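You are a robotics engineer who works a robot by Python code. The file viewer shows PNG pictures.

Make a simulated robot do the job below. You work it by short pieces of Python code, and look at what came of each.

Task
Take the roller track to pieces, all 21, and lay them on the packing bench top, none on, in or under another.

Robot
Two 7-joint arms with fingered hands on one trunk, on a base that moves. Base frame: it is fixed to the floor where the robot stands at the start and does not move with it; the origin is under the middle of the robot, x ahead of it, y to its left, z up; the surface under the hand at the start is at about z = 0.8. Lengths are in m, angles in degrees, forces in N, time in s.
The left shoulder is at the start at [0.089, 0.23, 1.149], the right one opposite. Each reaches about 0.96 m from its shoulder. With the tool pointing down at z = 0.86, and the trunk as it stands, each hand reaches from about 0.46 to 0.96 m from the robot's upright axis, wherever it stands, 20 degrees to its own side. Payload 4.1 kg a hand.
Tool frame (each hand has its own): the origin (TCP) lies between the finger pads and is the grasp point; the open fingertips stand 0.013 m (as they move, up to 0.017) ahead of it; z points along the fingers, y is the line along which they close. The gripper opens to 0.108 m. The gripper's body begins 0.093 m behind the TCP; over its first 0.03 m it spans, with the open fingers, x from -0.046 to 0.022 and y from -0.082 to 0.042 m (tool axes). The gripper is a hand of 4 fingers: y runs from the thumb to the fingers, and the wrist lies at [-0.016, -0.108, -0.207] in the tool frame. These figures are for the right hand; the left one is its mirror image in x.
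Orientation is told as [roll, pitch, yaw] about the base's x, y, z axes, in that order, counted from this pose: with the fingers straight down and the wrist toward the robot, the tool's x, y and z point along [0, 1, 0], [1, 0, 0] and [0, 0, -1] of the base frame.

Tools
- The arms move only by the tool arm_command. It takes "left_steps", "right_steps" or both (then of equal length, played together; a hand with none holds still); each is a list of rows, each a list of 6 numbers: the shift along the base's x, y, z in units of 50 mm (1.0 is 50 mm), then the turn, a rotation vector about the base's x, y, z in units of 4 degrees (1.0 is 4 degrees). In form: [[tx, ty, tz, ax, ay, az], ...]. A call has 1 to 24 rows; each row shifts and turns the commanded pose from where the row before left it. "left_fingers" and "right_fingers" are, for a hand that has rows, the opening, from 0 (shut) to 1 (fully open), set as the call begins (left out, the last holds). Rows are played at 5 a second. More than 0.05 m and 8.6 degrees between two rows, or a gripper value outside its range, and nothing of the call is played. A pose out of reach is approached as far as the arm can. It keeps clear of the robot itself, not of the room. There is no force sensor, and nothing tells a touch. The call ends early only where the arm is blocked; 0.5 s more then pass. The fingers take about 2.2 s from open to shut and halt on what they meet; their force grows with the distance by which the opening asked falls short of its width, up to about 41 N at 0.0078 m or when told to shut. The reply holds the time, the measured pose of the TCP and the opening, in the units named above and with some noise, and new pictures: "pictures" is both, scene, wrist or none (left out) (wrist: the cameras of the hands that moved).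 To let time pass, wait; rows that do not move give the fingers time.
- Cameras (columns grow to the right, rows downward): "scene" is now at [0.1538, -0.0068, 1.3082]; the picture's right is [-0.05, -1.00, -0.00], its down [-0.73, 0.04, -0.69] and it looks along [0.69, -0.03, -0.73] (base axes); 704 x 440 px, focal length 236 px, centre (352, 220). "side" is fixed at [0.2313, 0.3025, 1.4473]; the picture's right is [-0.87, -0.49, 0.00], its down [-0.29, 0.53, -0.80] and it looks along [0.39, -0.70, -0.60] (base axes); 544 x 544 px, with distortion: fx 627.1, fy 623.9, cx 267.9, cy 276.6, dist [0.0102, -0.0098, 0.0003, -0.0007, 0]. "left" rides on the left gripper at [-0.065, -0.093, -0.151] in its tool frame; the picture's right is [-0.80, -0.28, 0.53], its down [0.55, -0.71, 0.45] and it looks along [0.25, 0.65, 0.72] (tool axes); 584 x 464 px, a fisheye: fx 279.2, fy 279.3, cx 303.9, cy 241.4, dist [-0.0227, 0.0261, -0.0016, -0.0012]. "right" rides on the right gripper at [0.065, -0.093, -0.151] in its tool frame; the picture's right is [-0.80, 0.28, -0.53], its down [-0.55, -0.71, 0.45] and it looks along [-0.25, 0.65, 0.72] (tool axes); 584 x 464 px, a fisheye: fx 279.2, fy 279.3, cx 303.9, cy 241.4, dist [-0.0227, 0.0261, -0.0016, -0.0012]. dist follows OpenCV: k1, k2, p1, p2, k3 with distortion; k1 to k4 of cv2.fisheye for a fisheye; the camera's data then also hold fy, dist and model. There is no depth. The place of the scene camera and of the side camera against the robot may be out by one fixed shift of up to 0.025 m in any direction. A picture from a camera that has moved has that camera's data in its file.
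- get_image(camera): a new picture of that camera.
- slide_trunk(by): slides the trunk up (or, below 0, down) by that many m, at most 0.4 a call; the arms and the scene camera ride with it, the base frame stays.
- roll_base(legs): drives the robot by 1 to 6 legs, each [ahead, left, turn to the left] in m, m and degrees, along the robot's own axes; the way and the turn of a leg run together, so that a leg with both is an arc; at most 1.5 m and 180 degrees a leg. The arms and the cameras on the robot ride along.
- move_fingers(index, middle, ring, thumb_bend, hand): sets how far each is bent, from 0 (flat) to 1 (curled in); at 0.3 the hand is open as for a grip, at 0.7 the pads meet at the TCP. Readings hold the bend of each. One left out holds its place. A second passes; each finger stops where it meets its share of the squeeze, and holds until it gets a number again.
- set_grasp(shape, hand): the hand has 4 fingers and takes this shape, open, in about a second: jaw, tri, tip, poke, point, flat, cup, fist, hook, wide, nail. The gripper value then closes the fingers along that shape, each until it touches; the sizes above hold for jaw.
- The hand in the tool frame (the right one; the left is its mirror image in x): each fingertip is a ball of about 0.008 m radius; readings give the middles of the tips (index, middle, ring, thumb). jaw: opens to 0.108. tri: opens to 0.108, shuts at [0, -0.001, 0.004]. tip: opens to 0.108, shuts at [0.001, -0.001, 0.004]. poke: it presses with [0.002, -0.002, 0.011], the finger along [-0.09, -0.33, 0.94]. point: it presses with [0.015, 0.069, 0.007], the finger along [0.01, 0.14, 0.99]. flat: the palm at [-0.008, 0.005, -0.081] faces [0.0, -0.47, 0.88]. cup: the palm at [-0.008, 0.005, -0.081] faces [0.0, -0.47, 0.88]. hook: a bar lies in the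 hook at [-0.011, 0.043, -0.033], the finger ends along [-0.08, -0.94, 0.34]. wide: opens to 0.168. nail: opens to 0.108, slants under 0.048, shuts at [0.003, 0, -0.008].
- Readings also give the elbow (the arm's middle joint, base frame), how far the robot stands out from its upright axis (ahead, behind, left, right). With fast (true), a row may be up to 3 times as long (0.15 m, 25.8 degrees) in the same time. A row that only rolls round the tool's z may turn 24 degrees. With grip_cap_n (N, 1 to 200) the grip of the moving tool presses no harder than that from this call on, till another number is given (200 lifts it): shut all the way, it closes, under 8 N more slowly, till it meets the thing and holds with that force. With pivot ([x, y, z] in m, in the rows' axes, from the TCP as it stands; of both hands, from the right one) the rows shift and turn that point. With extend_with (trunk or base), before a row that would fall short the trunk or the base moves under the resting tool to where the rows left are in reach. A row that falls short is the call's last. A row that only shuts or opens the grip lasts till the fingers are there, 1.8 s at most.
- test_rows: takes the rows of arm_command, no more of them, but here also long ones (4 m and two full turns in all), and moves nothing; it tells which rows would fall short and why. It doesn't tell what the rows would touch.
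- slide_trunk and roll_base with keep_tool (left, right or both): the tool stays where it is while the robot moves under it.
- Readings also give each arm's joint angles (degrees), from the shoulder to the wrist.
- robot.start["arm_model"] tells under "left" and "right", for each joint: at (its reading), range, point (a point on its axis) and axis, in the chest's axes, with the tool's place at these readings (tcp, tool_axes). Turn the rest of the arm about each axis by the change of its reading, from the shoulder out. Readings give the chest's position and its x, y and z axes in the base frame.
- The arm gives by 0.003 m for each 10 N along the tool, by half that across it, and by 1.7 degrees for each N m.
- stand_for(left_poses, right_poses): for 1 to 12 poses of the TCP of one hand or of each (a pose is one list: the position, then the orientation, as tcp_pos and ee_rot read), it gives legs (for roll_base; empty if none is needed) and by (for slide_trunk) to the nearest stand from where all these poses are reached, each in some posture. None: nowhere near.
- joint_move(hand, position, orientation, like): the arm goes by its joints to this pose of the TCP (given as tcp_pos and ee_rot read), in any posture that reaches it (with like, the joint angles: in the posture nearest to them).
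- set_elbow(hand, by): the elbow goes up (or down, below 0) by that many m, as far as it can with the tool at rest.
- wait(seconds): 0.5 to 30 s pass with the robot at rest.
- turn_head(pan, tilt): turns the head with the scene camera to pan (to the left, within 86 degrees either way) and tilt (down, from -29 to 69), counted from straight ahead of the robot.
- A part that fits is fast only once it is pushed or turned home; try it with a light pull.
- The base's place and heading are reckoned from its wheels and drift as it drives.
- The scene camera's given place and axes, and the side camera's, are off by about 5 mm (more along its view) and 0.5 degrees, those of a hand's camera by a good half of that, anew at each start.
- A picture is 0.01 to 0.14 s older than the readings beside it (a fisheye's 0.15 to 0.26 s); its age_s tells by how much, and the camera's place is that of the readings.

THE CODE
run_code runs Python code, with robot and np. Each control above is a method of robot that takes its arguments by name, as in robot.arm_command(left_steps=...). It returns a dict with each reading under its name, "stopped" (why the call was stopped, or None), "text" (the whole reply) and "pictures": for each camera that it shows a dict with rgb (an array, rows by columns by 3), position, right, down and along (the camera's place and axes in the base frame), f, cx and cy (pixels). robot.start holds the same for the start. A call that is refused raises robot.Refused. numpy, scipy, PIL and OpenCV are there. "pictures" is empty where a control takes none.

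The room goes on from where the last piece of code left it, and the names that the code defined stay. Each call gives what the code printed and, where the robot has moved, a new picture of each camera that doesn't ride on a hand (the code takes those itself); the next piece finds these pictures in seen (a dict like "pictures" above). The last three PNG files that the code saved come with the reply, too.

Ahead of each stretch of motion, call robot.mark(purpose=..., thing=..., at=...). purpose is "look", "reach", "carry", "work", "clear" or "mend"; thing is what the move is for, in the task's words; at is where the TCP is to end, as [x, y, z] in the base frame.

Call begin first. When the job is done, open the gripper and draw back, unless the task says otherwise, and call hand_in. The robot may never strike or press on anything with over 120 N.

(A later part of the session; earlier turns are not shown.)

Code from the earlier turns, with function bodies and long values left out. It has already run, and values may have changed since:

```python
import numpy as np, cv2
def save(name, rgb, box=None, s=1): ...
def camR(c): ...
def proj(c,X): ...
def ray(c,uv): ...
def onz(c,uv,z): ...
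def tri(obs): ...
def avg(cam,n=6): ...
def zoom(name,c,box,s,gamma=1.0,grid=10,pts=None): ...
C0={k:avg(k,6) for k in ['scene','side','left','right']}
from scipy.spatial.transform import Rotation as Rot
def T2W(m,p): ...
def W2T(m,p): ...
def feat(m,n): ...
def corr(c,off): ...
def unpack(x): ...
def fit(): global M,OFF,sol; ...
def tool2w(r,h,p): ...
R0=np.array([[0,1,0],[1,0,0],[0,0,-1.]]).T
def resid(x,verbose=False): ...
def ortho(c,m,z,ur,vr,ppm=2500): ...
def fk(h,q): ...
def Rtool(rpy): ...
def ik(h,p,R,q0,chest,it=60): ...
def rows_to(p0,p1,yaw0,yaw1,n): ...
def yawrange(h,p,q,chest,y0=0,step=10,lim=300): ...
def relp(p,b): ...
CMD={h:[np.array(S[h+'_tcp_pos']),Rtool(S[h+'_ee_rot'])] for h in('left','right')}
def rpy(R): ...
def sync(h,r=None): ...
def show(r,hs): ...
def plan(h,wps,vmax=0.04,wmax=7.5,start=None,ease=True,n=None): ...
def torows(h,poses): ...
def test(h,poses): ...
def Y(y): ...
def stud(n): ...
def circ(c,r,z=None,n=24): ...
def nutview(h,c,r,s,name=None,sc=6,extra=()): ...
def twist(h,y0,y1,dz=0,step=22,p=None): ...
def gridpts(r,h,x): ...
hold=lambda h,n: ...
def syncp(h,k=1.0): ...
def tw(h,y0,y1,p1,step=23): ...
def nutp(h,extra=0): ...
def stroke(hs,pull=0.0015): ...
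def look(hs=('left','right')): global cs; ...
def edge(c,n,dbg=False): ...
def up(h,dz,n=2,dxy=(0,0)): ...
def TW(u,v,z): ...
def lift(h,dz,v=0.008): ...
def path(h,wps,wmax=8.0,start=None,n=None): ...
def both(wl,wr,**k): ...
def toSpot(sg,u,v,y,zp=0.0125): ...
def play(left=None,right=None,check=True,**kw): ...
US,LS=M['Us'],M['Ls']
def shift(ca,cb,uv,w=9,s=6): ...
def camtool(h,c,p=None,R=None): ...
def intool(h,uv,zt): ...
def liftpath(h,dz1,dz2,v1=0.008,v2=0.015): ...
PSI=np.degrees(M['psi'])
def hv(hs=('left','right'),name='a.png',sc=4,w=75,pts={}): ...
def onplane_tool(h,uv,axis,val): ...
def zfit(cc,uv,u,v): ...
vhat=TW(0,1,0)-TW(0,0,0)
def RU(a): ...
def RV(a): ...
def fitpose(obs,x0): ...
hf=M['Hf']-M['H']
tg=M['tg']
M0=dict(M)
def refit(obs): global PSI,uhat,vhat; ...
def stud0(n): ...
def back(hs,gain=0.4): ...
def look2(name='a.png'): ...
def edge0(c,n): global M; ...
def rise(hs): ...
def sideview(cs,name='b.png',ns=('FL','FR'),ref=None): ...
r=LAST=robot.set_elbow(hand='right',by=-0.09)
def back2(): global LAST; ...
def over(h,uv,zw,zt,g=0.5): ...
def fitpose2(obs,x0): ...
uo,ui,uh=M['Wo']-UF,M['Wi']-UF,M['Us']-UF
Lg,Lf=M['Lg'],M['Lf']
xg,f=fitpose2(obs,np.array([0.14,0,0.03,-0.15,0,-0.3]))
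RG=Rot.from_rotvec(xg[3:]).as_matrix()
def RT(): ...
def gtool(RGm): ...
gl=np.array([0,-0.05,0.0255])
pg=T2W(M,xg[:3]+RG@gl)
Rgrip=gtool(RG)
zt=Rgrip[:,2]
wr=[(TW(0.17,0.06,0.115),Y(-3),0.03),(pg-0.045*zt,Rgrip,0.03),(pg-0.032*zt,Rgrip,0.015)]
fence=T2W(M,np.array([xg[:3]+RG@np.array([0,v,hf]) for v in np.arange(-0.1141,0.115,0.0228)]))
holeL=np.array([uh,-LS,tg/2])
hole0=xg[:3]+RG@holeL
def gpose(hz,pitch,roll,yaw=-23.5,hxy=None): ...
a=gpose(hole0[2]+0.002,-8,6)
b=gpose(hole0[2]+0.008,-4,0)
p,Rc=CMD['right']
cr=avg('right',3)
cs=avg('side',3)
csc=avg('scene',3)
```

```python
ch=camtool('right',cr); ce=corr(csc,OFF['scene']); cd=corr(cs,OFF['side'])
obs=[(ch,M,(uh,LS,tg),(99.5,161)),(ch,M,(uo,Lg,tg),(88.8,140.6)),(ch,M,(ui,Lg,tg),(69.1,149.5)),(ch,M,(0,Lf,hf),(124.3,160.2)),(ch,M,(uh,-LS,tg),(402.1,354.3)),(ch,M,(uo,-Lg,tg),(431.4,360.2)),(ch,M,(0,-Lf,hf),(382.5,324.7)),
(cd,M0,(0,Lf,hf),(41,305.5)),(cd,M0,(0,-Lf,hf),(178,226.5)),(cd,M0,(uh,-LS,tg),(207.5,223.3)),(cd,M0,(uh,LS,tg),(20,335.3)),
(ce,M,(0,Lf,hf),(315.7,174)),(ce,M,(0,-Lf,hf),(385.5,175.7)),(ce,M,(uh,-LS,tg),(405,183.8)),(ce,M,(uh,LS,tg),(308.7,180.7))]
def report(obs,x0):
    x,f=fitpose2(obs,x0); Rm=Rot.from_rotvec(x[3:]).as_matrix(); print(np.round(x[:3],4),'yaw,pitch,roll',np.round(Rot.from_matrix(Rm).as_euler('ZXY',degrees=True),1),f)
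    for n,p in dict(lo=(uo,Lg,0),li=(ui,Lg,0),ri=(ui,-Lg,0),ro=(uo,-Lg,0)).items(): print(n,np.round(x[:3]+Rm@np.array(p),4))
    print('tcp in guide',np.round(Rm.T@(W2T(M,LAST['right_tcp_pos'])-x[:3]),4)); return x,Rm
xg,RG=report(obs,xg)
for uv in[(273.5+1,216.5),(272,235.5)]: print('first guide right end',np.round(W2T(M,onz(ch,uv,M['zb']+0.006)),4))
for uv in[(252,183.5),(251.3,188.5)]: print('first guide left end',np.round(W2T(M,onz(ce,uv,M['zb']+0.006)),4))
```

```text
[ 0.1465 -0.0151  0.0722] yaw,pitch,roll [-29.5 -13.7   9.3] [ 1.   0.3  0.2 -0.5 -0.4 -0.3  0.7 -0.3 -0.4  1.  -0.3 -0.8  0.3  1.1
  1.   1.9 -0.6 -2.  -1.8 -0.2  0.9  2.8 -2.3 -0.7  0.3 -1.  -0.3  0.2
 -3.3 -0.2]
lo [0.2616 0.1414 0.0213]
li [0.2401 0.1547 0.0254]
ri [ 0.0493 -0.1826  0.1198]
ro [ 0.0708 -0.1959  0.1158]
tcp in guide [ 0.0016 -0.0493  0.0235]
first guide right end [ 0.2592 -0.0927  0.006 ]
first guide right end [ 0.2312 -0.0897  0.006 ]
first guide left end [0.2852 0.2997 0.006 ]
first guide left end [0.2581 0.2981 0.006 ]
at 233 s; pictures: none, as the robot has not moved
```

```python
syncp('right',0.4)
def relgrip():
    global Rrel,gl
    Rrel=(RT()@RG).T@CMD['right'][1]; gl=RG.T@(W2T(M,CMD['right'][0])-xg[:3])
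relgrip()
def gp(o,yaw,pitch,roll):
    Rm=Rot.from_euler('ZXY',[yaw,pitch,roll],degrees=True).as_matrix(); return T2W(M,np.array(o)+Rm@gl),RT()@Rm@Rrel
robot.mark(purpose='carry',thing='far side guide',at=TW(0.168,0.046,0.025).tolist())
wr=[(*gp((0.150,0.0,0.088),-22,-11,6),0.015),(*gp((0.168,0.085,0.085),-3,-9,2),0.022),(*gp((0.17,0.095,0.05),-3,-4,0),0.018)]
r=play(right=path('right',wr,wmax=5))
cr=avg('right',3); cs=avg('side',3); csc=avg('scene',3)
zoom('a.png',camtool('right',cr),(20,60,480,440),2.6,0.7,grid=20); zoom('b.png',cs,(0,190,240,400),4,0.7,grid=20); zoom('c.png',csc,(220,150,420,230),6,0.7,grid=20)
```

```text
right t 235.8 pos [0.7866, -0.1835, 0.8864] rot [4.6, -10.2, 8.7] w 0.0 err mm [0.7 1.2 1.9] stopped None
   tips [[0.0105, 0.0083, 0.0037], [-0.0091, 0.0062, 0.0046], [-0.0269, -0.0035, -0.0705], [0.0018, -0.0062, 0.0024]] q [98.8, 36.9, -110.3, 104.5, 35.9, -51.7, 113.0]
at 236 s; pictures: scene, side, a.png, b.png, c.png
```

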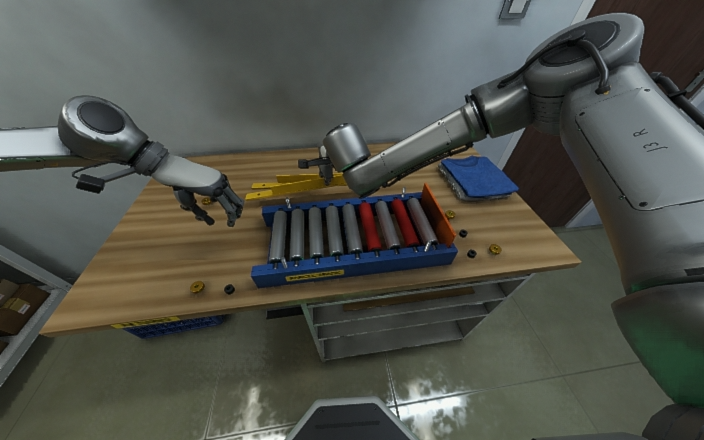

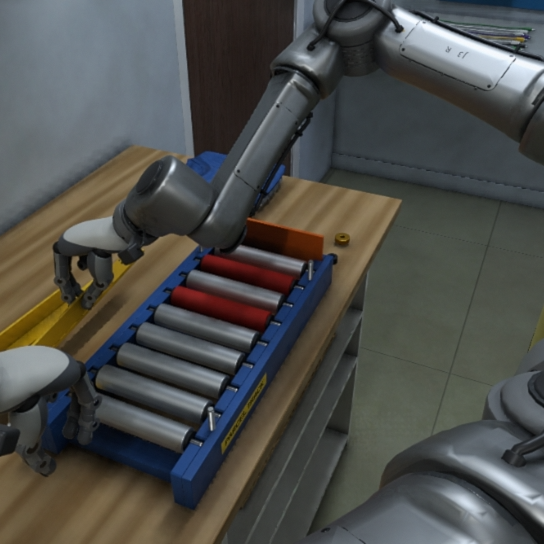

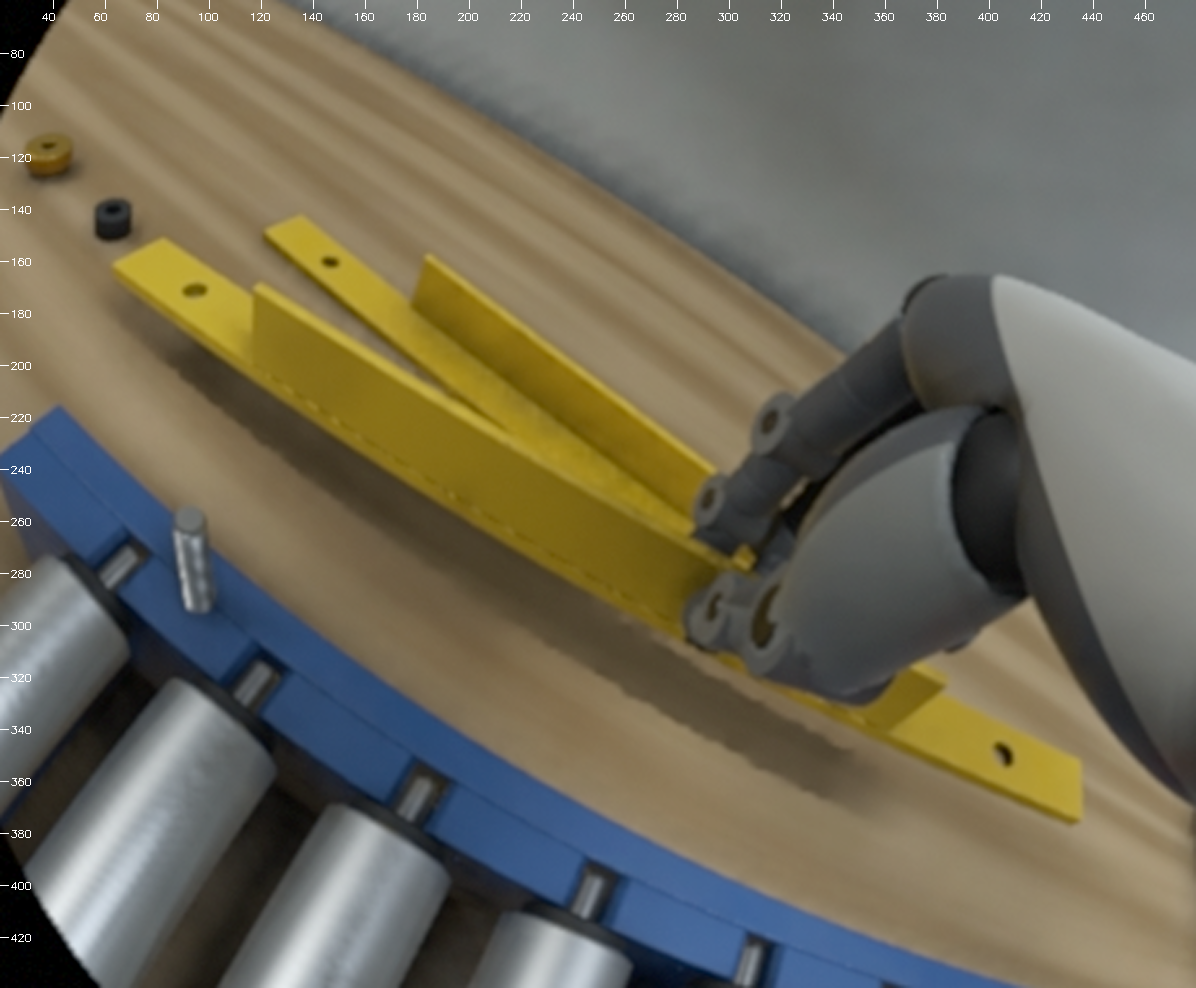

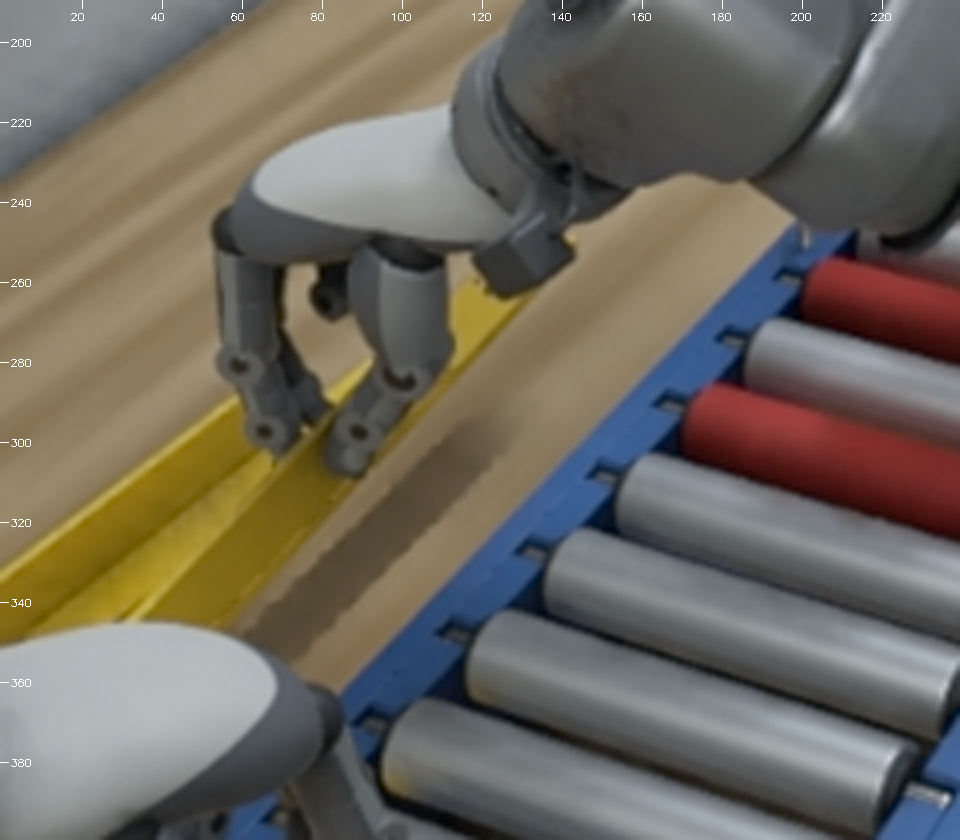

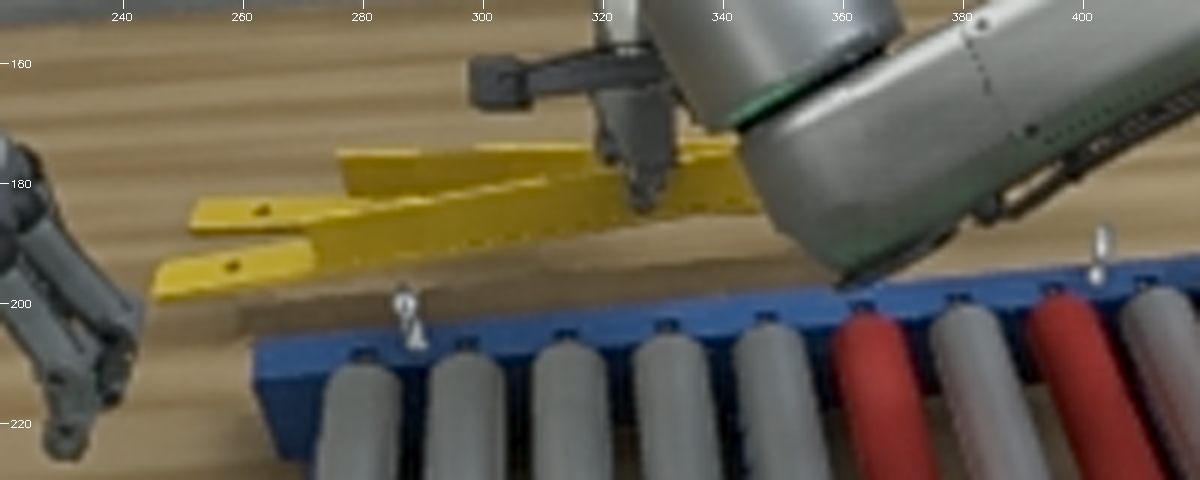

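```python
ch=camtool('right',cr); ce=corr(csc,OFF['scene'])
obs=[(ch,M,(uh,LS,tg),(94.1,171)),(ch,M,(uo,Lg,tg),(83,151)),(ch,M,(ui,Lg,tg),(63.3,161.4)),(ch,M,(0,Lf,hf),(118.3,169.5)),(ch,M,(uh,-LS,tg),(405.3,349.1)),(ch,M,(uo,-Lg,tg),(435.3,352.6)),(ch,M,(0,-Lf,hf),(383.3,321.8)),
(ce,M,(0,Lf,hf),(271,186.5)),(ce,M,(ui,Lg,tg),(244.8,198.7)),(ce,M,(uh,LS,tg),(258.3,193.8))]
xg,RG=report(obs,np.array([0.17,0.095,0.05,-0.07,0.05,-0.05]))
```

```text
[0.169  0.0959 0.0506] yaw,pitch,roll [-1.2 -6.2 -1.4] [ 1.   0.5 -0.2 -0.1 -0.2  0.1 -0.2 -0.1 -0.3  0.5  0.1 -0.5  0.2  0.
 -1.6 -0.7 -0.1 -0.1 -0.  -0.2]
lo [0.1965 0.2938 0.0295]
li [0.1708 0.2942 0.0289]
ri [ 0.1628 -0.1023  0.0723]
ro [ 0.1885 -0.1027  0.0729]
tcp in guide [ 0.0019 -0.0504  0.0236]
at 236 s; pictures: none, as the robot has not moved
```

```python
syncp('right',0.4); relgrip()
wr=[(*gp((0.174,0.096,0.022),-3,-3,2),0.012),(*gp((0.175,0.096,0.006),-3,-1,3),0.007),(*gp((0.175,0.096,0.0005),-3,0,4),0.005)]
r=play(right=path('right',wr,wmax=4))
cr=avg('right',3); cs=avg('side',3)
zoom('a.png',camtool('right',cr),(20,60,480,440),2.6,0.7,grid=20); zoom('b.png',cs,(0,190,240,400),4,0.7,grid=20)
```

```text
right t 237.9 pos [0.7919, -0.1879, 0.8296] rot [11.3, -5.2, 5.7] w 0.0 err mm [-0.9 -1.5  0.1] stopped None
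   tips [[0.0077, 0.0088, 0.0037], [-0.01, 0.0052, 0.0029], [-0.0269, -0.0035, -0.0705], [0.0021, -0.0067, 0.0017]] q [91.6, 36.1, -109.0, 99.1, 35.0, -45.5, 115.1]
at 238 s; pictures: scene, side, a.png, b.png
```

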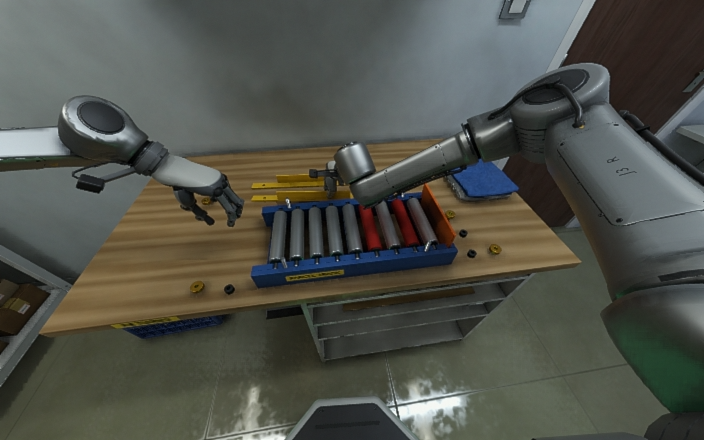

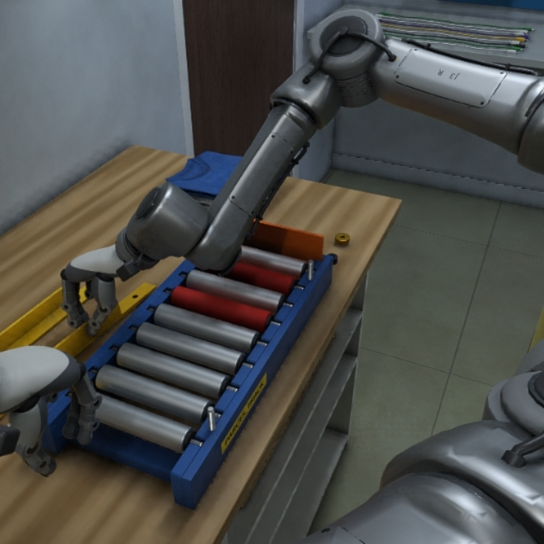

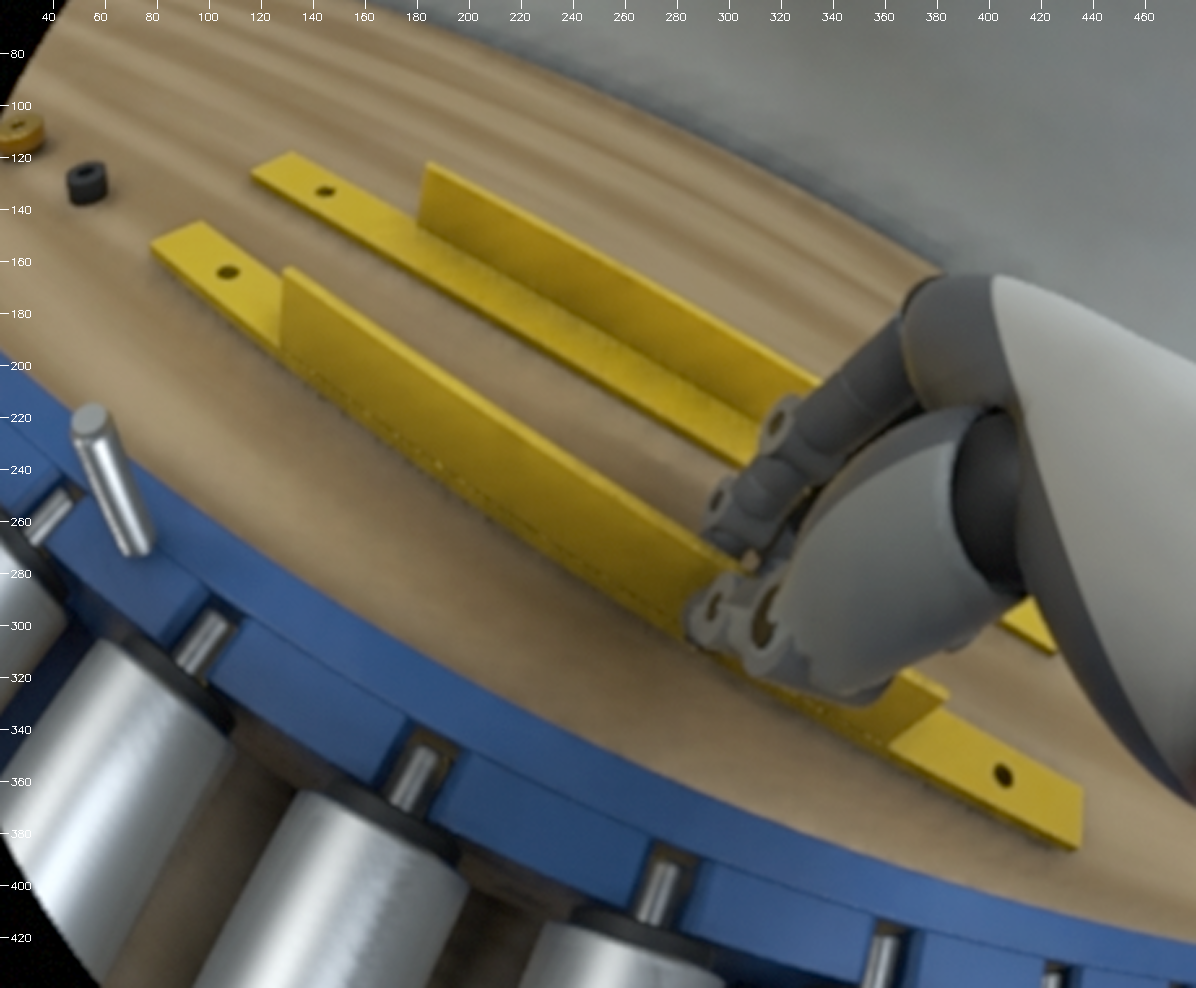

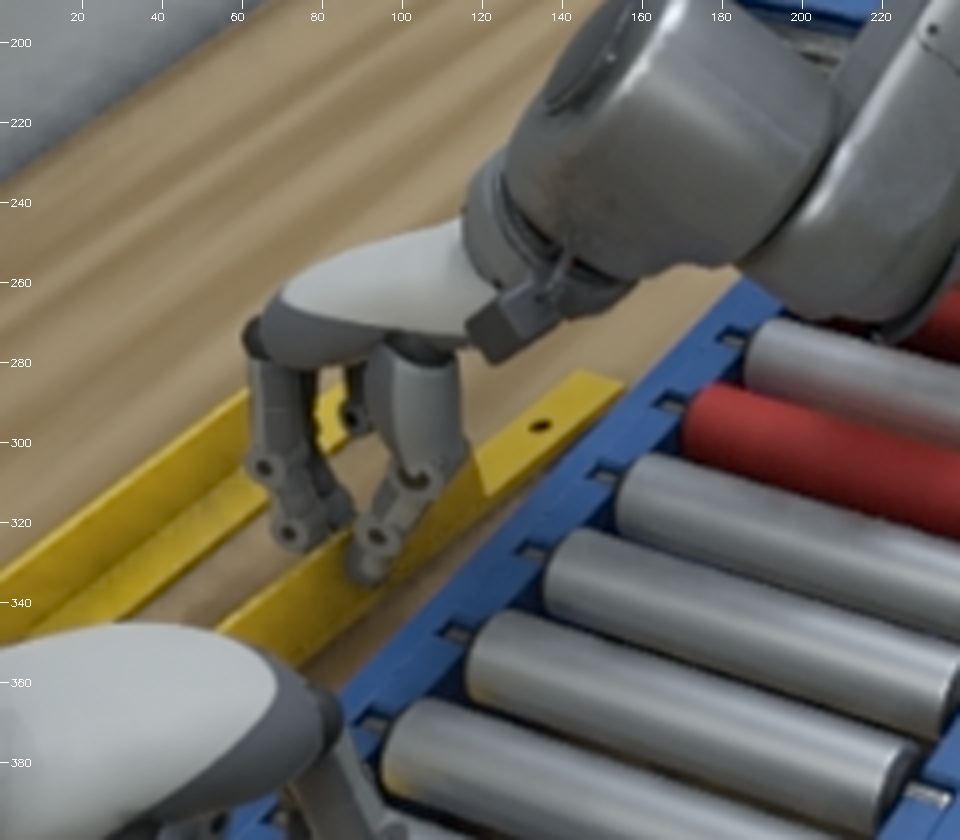

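```python
syncp('right',0.4); p,Rc=CMD['right']; VE=M['Ve']
robot.mark(purpose='clear',thing='far side guide',at=(p+[0,0,0.04]).tolist())
r=play(right=hold('right',1)+path('right',[(p+[0,0,0.04],Rc,0.02)]),rf=0.2,quiet=True)
robot.mark(purpose='reach',thing='end stop',at=TW(0,-VE,0.09).tolist())
wr=[(TW(0.16,0.02,0.125),Y(20),0.04),(TW(0.02,-0.19,0.145),Y(85),0.04),(TW(0,-VE,0.125),Y(90+PSI),0.02)]
r=play(right=path('right',wr),rf=0.22)
cr=avg('right',4); cs=avg('side',4); csc=avg('scene',4); cl=avg('left',4)
es=np.array([TW(u,-VE,M['He']) for u in np.linspace(-M['We'],M['We'],9)])
zoom('a.png',camtool('right',cr),(100,100,500,464),3,0.7,grid=20,pts=es); zoom('b.png',camtool('left',cl),(200,60,560,420),3,0.7,grid=20)
```

```text
right t 244.4 pos [0.6425, -0.4628, 0.9303] rot [0.0, 0.2, 95.1] w 0.0246 err mm [ 0.7  1.5 -1.5] stopped None
   tips [[0.0091, 0.0195, 0.0042], [-0.0087, 0.0192, 0.0033], [-0.0267, -0.0081, -0.0593], [-0.0015, -0.0213, 0.0032]] q [92.6, 77.4, -91.9, 109.7, 134.9, -54.2, -60.4]
at 244 s; pictures: scene, side, a.png, b.png
```

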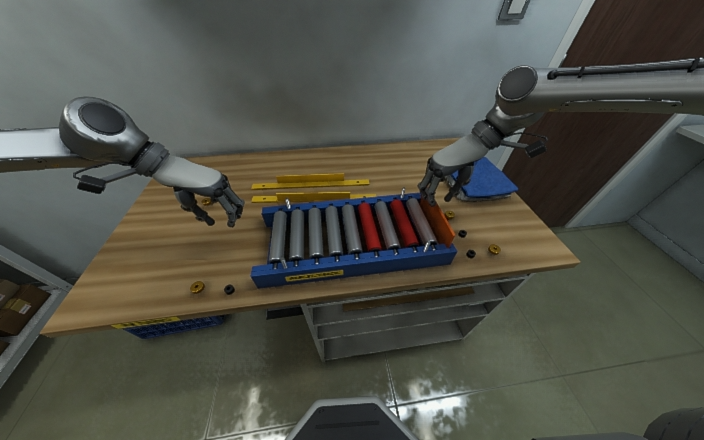

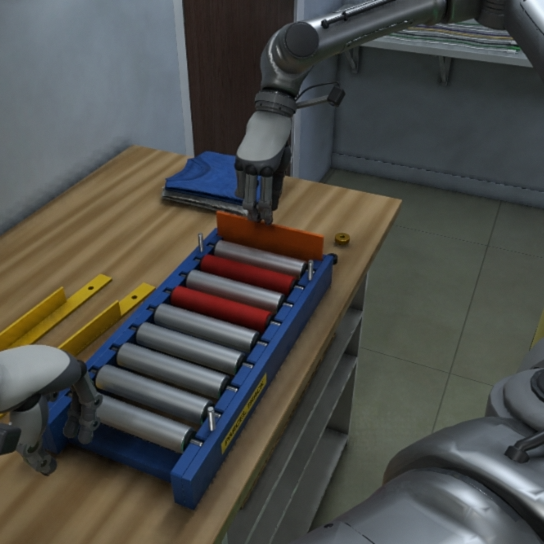

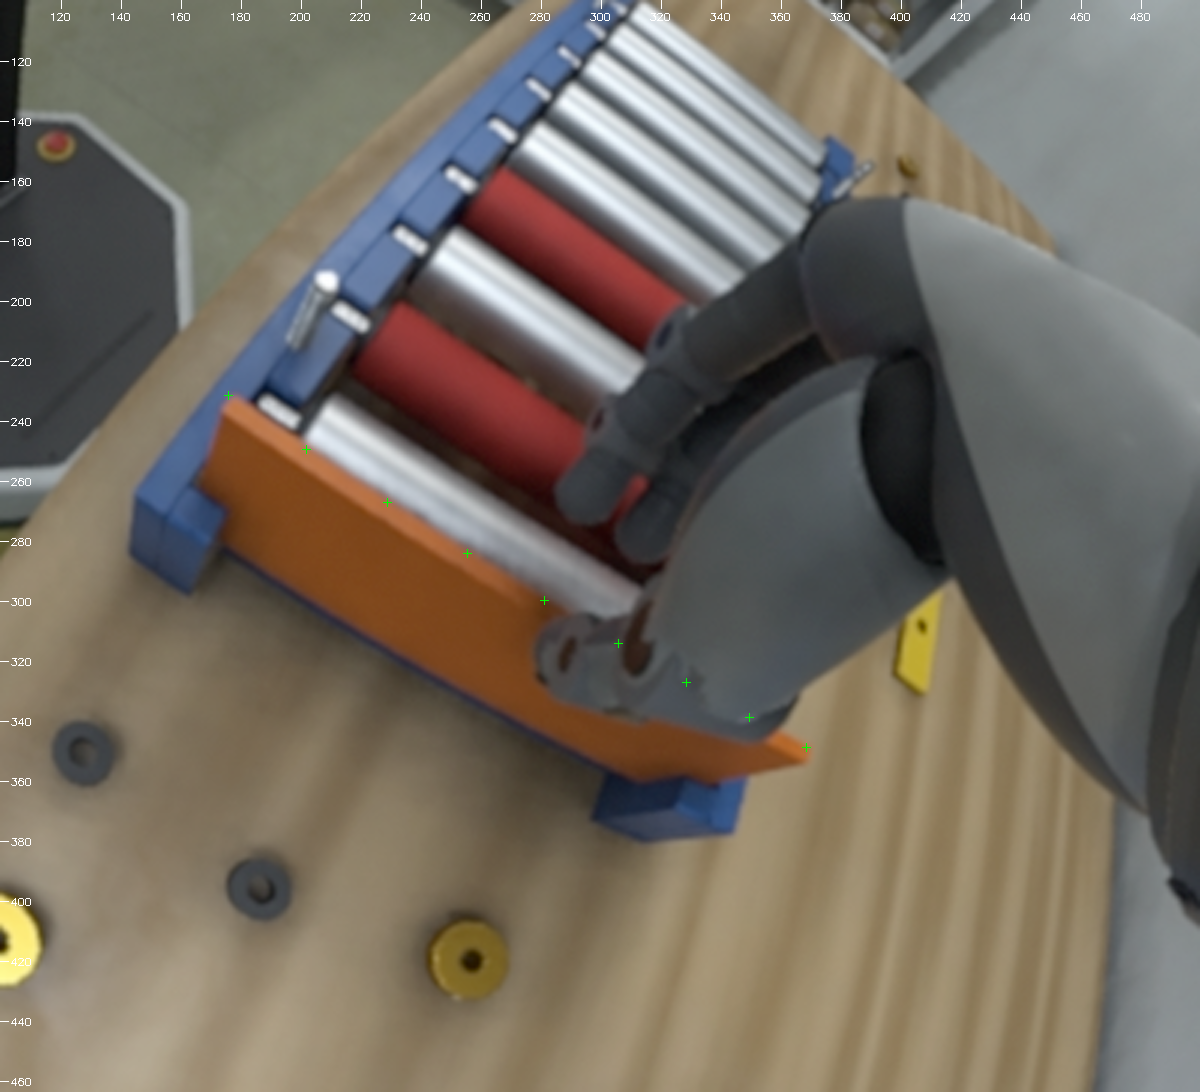

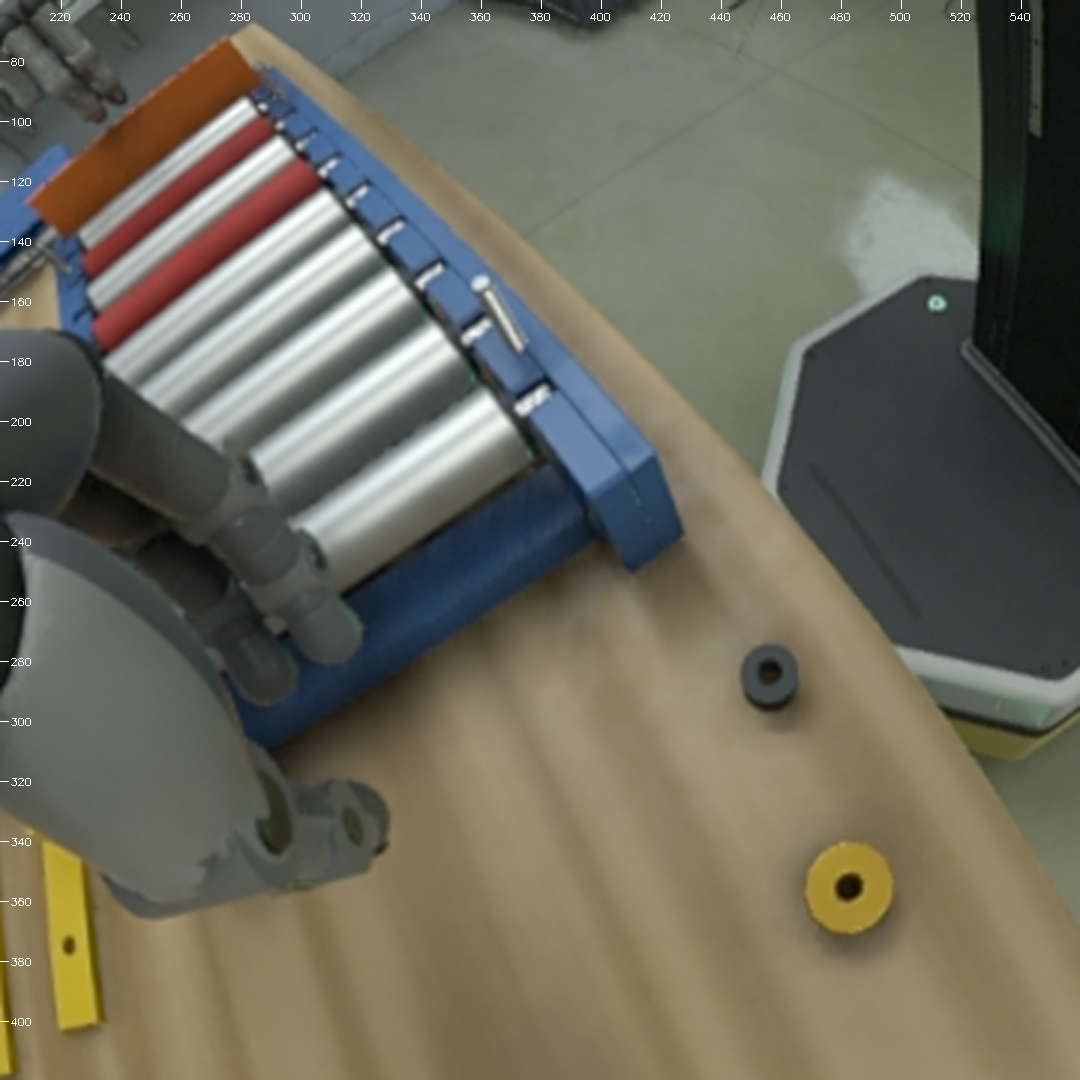

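```python
def onv(c,m,uv,v):
    d=ray(c,uv); o=W2T(m,c['position']); dd=W2T(m,c['position']+d)-o; return o+dd*(v-o[1])/dd[1]
ch=camtool('right',cr)
print('bottom',[np.round(onv(ch,M,uv,-0.2225),4) for uv in[(174,281.5),(240,321.5),(313,359.5)]])
print('top',[np.round(W2T(M,onz(ch,uv,M['zb']+M['He'])),4) for uv in[(174,234.5),(178.5,231),(368.5,353)]])
# roller silhouettes: angle of the edges across the middle of the rollers
def prof(c,m,z,u=0.0):
    vs=np.arange(0.215,-0.215,-0.0002); pr=0
    for du in(-0.02,-0.01,0,0.01,0.02):
        p=proj(c,T2W(m,np.stack([np.full_like(vs,u+du),vs,np.full_like(vs,z)],1))).astype(np.float32)
        pr=pr+cv2.remap(c['rgb'].astype(np.float32),p[None,:,0].copy(),p[None,:,1].copy(),cv2.INTER_CUBIC)[0]/5
    return vs,pr
import matplotlib; matplotlib.use('Agg')
```

```text
bottom [array([-0.0801, -0.2225,  0.0211]), array([-0.0049, -0.2225,  0.0234]), array([ 0.085 , -0.2225,  0.0246])]
top [array([-0.0939, -0.2212,  0.099 ]), array([-0.0928, -0.2167,  0.099 ]), array([ 0.0957, -0.2221,  0.099 ])]
Traceback (most recent call last):
  File "code84", line 14, in <module>
    import matplotlib; matplotlib.use('Agg')
    ^^^^^^^^^^^^^^^^^
ModuleNotFoundError: No module named 'matplotlib'
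at 244 s; pictures: none, as the robot has not moved
```

```python
def sil(c,m,v,z,rad,us=(-0.06,-0.03,0,0.03,0.06)):
    o=W2T(m,c['position']); d=np.array([o[1]-v,o[2]-z]); D=np.linalg.norm(d); a=np.arctan2(d[1],d[0]); b=np.arccos(rad/D)
    return T2W(m,np.array([[u,v+rad*np.cos(a+s*b),z+rad*np.sin(a+s*b)] for s in(-1,1) for u in us]))
RR,ZR=0.0168,0.0500
VR=[0.1836-0.0459*i for i in range(9)]
cL=corr(C0['left'],OFF['left']); cR=corr(C0['right'],OFF['right']); cS=corr(C0['side'],OFF['side'])
zoom('a.png',cL,(385,220,525,370),8,0.7,grid=0,pts=np.vstack([sil(cL,M0,v,ZR,RR) for v in VR]))
zoom('b.png',cS,(60,300,260,470),6,0.7,grid=0,pts=np.vstack([sil(cS,M0,v,ZR,RR) for v in VR]))
zoom('c.png',cR,(100,130,260,290),7,0.7,grid=0,pts=np.vstack([sil(cR,M0,v,ZR,RR) for v in VR]))
```

```text
at 244 s; pictures: a.png, b.png, c.png
```

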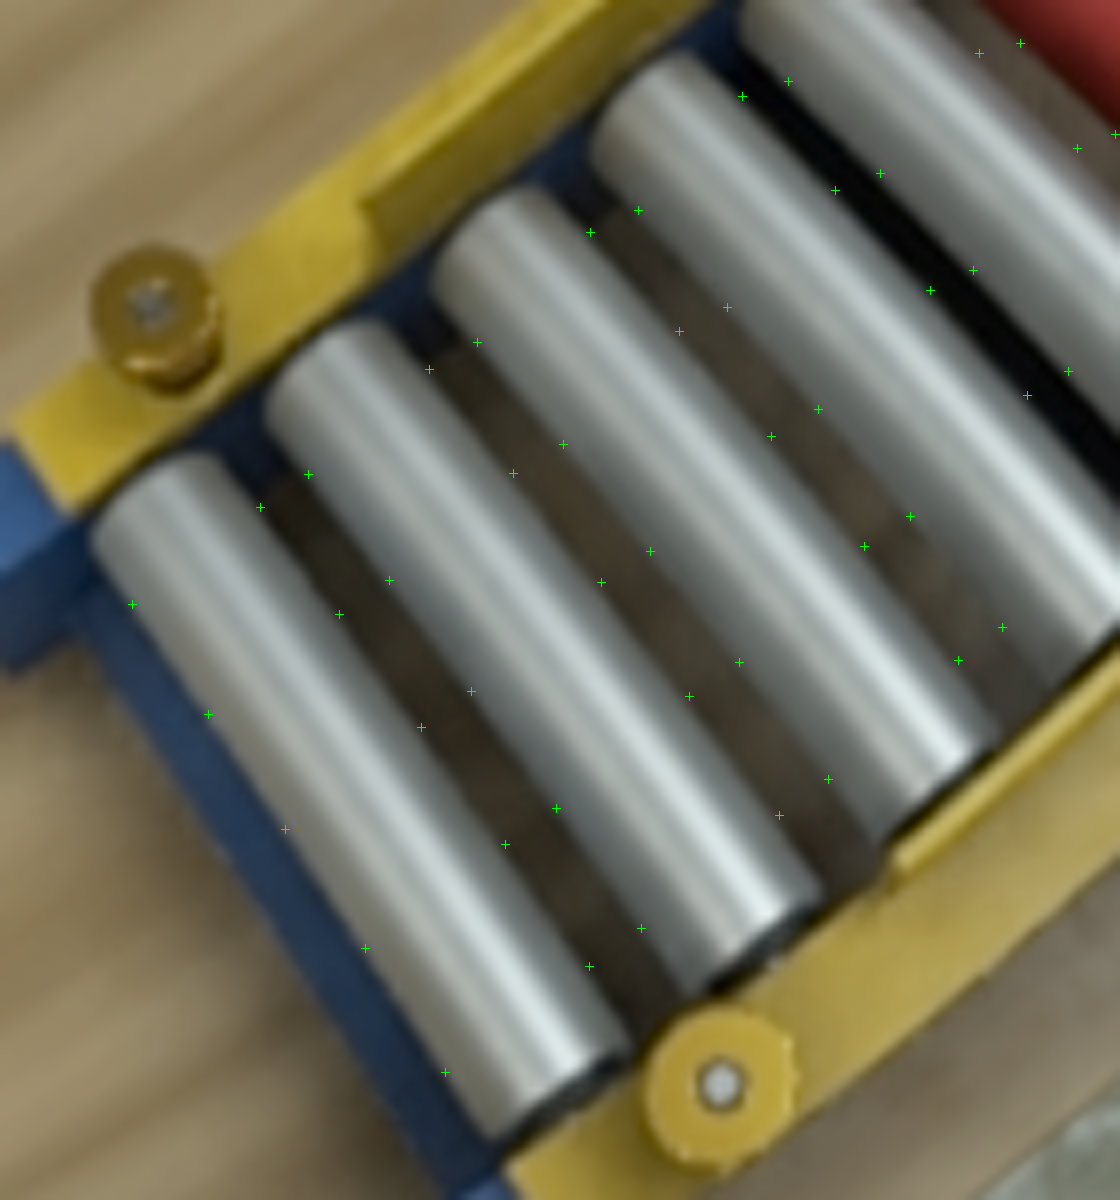

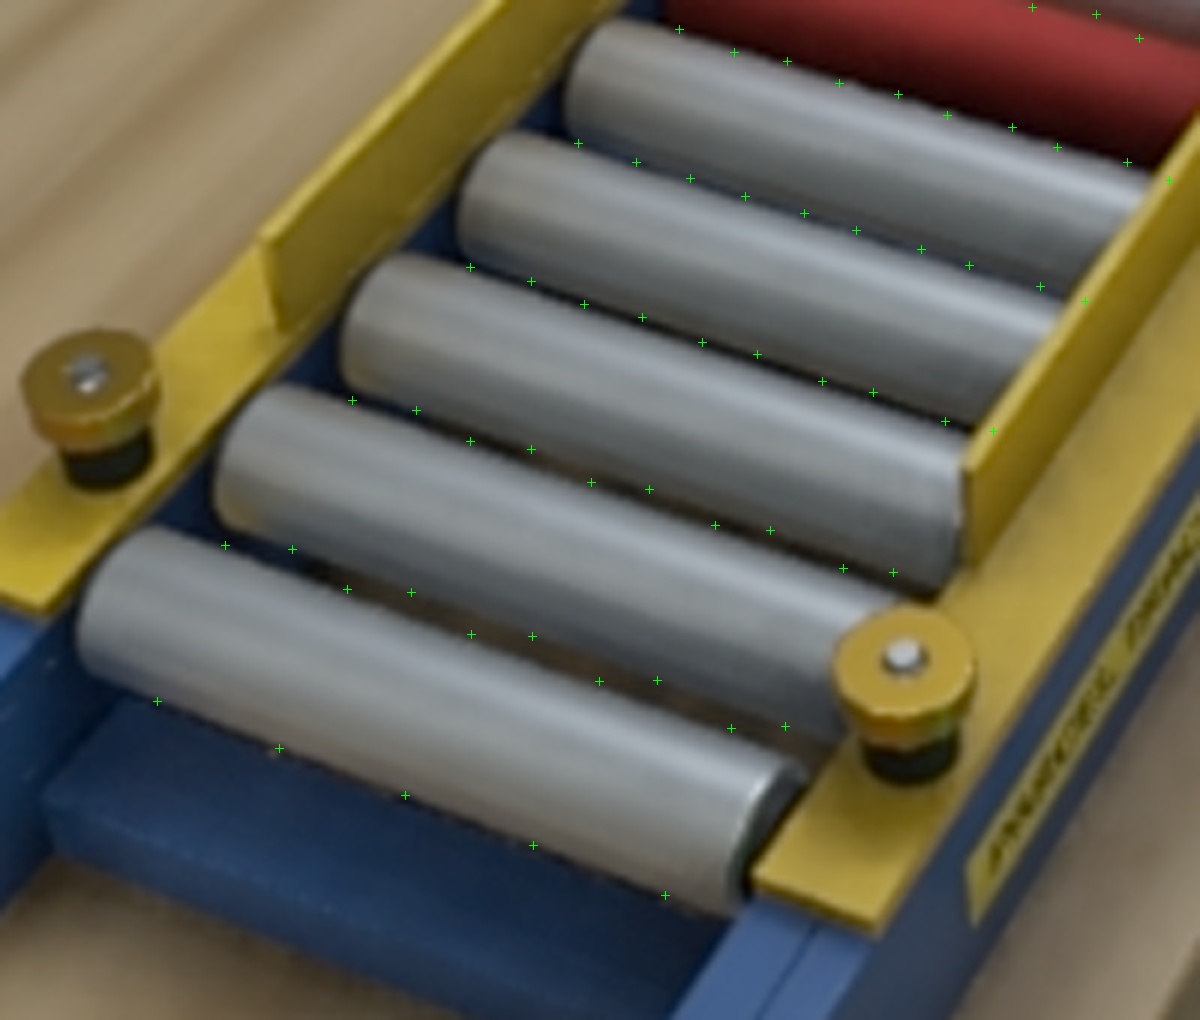

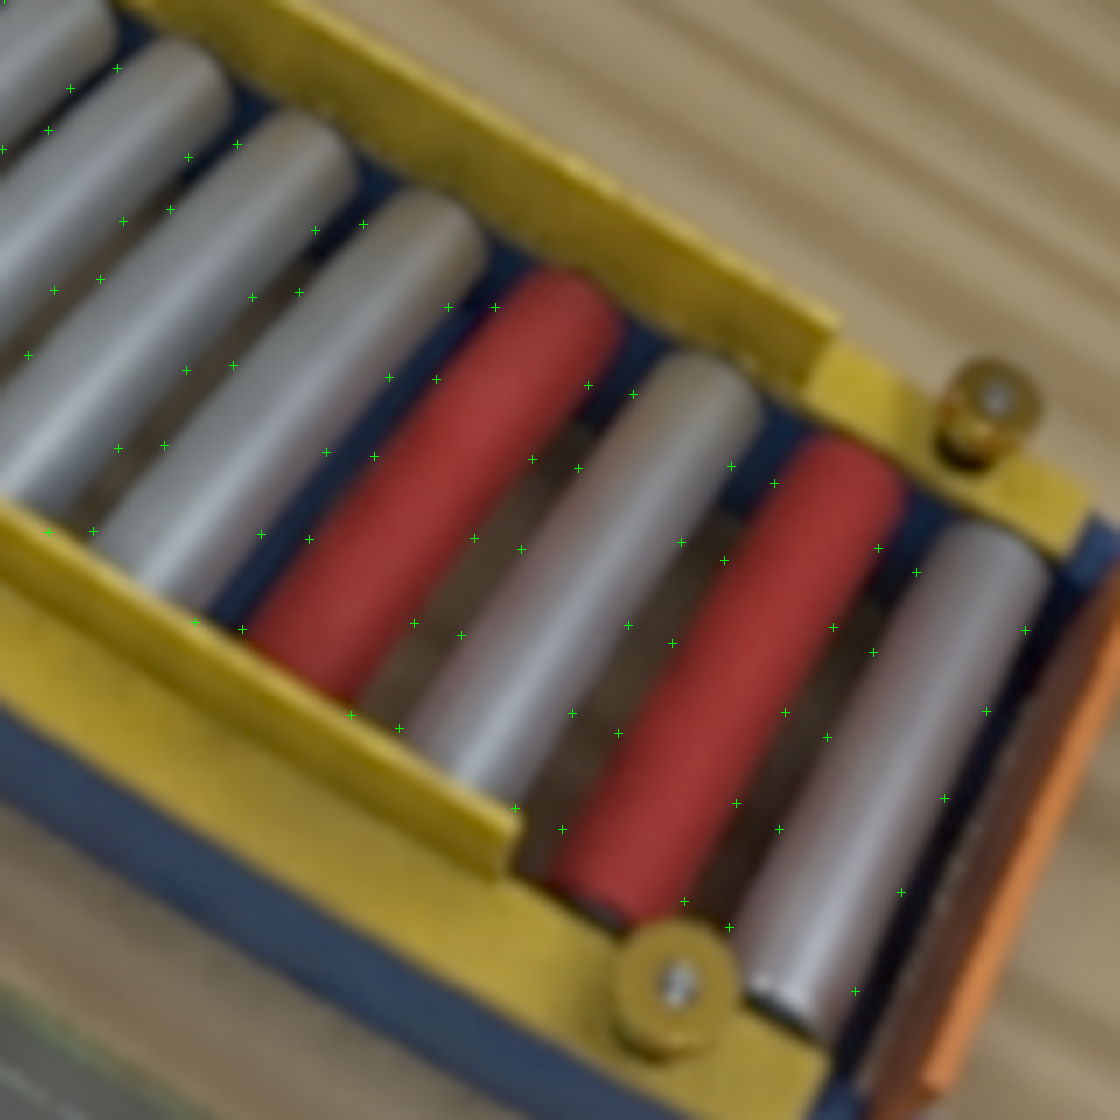

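```python
RR,ZR=0.0162,0.0495
def rgrasp(h,i,tilt=15,dv=0,du=0,yf=0.0268,hc=0.0085):
    sg=1 if h=='left' else -1
    R=RU(-sg*tilt)@Y(PSI-sg*90)
    tip=TW(du,VR[i]-sg*0.02295+dv,ZR+hc)
    return tip-R@np.array([0,yf,0.004]),R
syncp('left',0.5); syncp('right',0.5)
pl,Rl=rgrasp('left',0); pe=TW(0.001,-0.2190,0.0925)
robot.mark(purpose='reach',thing='first roller and end stop',at=pl.tolist())
L,Rr=both([(pl+[0,0,0.05]+0.02*vhat,Rl,0.035),(pl+[0,0,0.025],Rl,0.015)],[(pe,Y(90+PSI),0.008)])
r=play(left=L,right=Rr,lf=0.35)
def rollview(h,idx,name=None,sc=4,w=110):
    c=avg(h,3); cc=camtool(h,c); u,v=proj(cc,LAST[h+'_tcp_pos'])[0].round().astype(int); sg=1 if h=='left' else -1
    us=np.arange(-0.075,0.076,0.015)
    im=zoom(name,cc,(u-w+sg*40,v-w-10,u+w+sg*40,v+w-10),sc,0.7,grid=20,pts=np.vstack([sil(cc,M,VR[i],ZR,RR,us) for i in idx]+[TW(-sg*0+s*0.089,VR[i],ZR+0.0035) for i in idx for s in(-1,1)]))
    return c,im
cl,_=rollview('left',[0,1],'a.png'); hv(('right',),name='b.png',sc=4,w=100)
```

```text
left t 246.2 pos [0.6047, -0.0589, 0.8867] rot [-0.2, -14.8, -85.1] w 0.0337 err mm [-0.8  1.2 -0.1] stopped None
   tips [[-0.0091, 0.0274, 0.0047], [0.0084, 0.0268, 0.0037], [0.0269, -0.0085, -0.0611], [0.0024, -0.0271, 0.0044]] q [72.2, 75.0, -91.4, 107.2, -32.6, 34.4, 99.4]
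right t 246.2 pos [0.6442, -0.4641, 0.8996] rot [0.0, 0.2, 95.0] w 0.0246 err mm [1.3 0.8 0.3] stopped None
   tips [[0.0091, 0.0195, 0.0042], [-0.0087, 0.0192, 0.0033], [-0.0267, -0.0081, -0.0593], [-0.0015, -0.0213, 0.0032]] q [90.4, 76.0, -93.6, 109.3, 133.8, -51.4, -62.3]
at 246 s; pictures: scene, side, a.png, b.png
```

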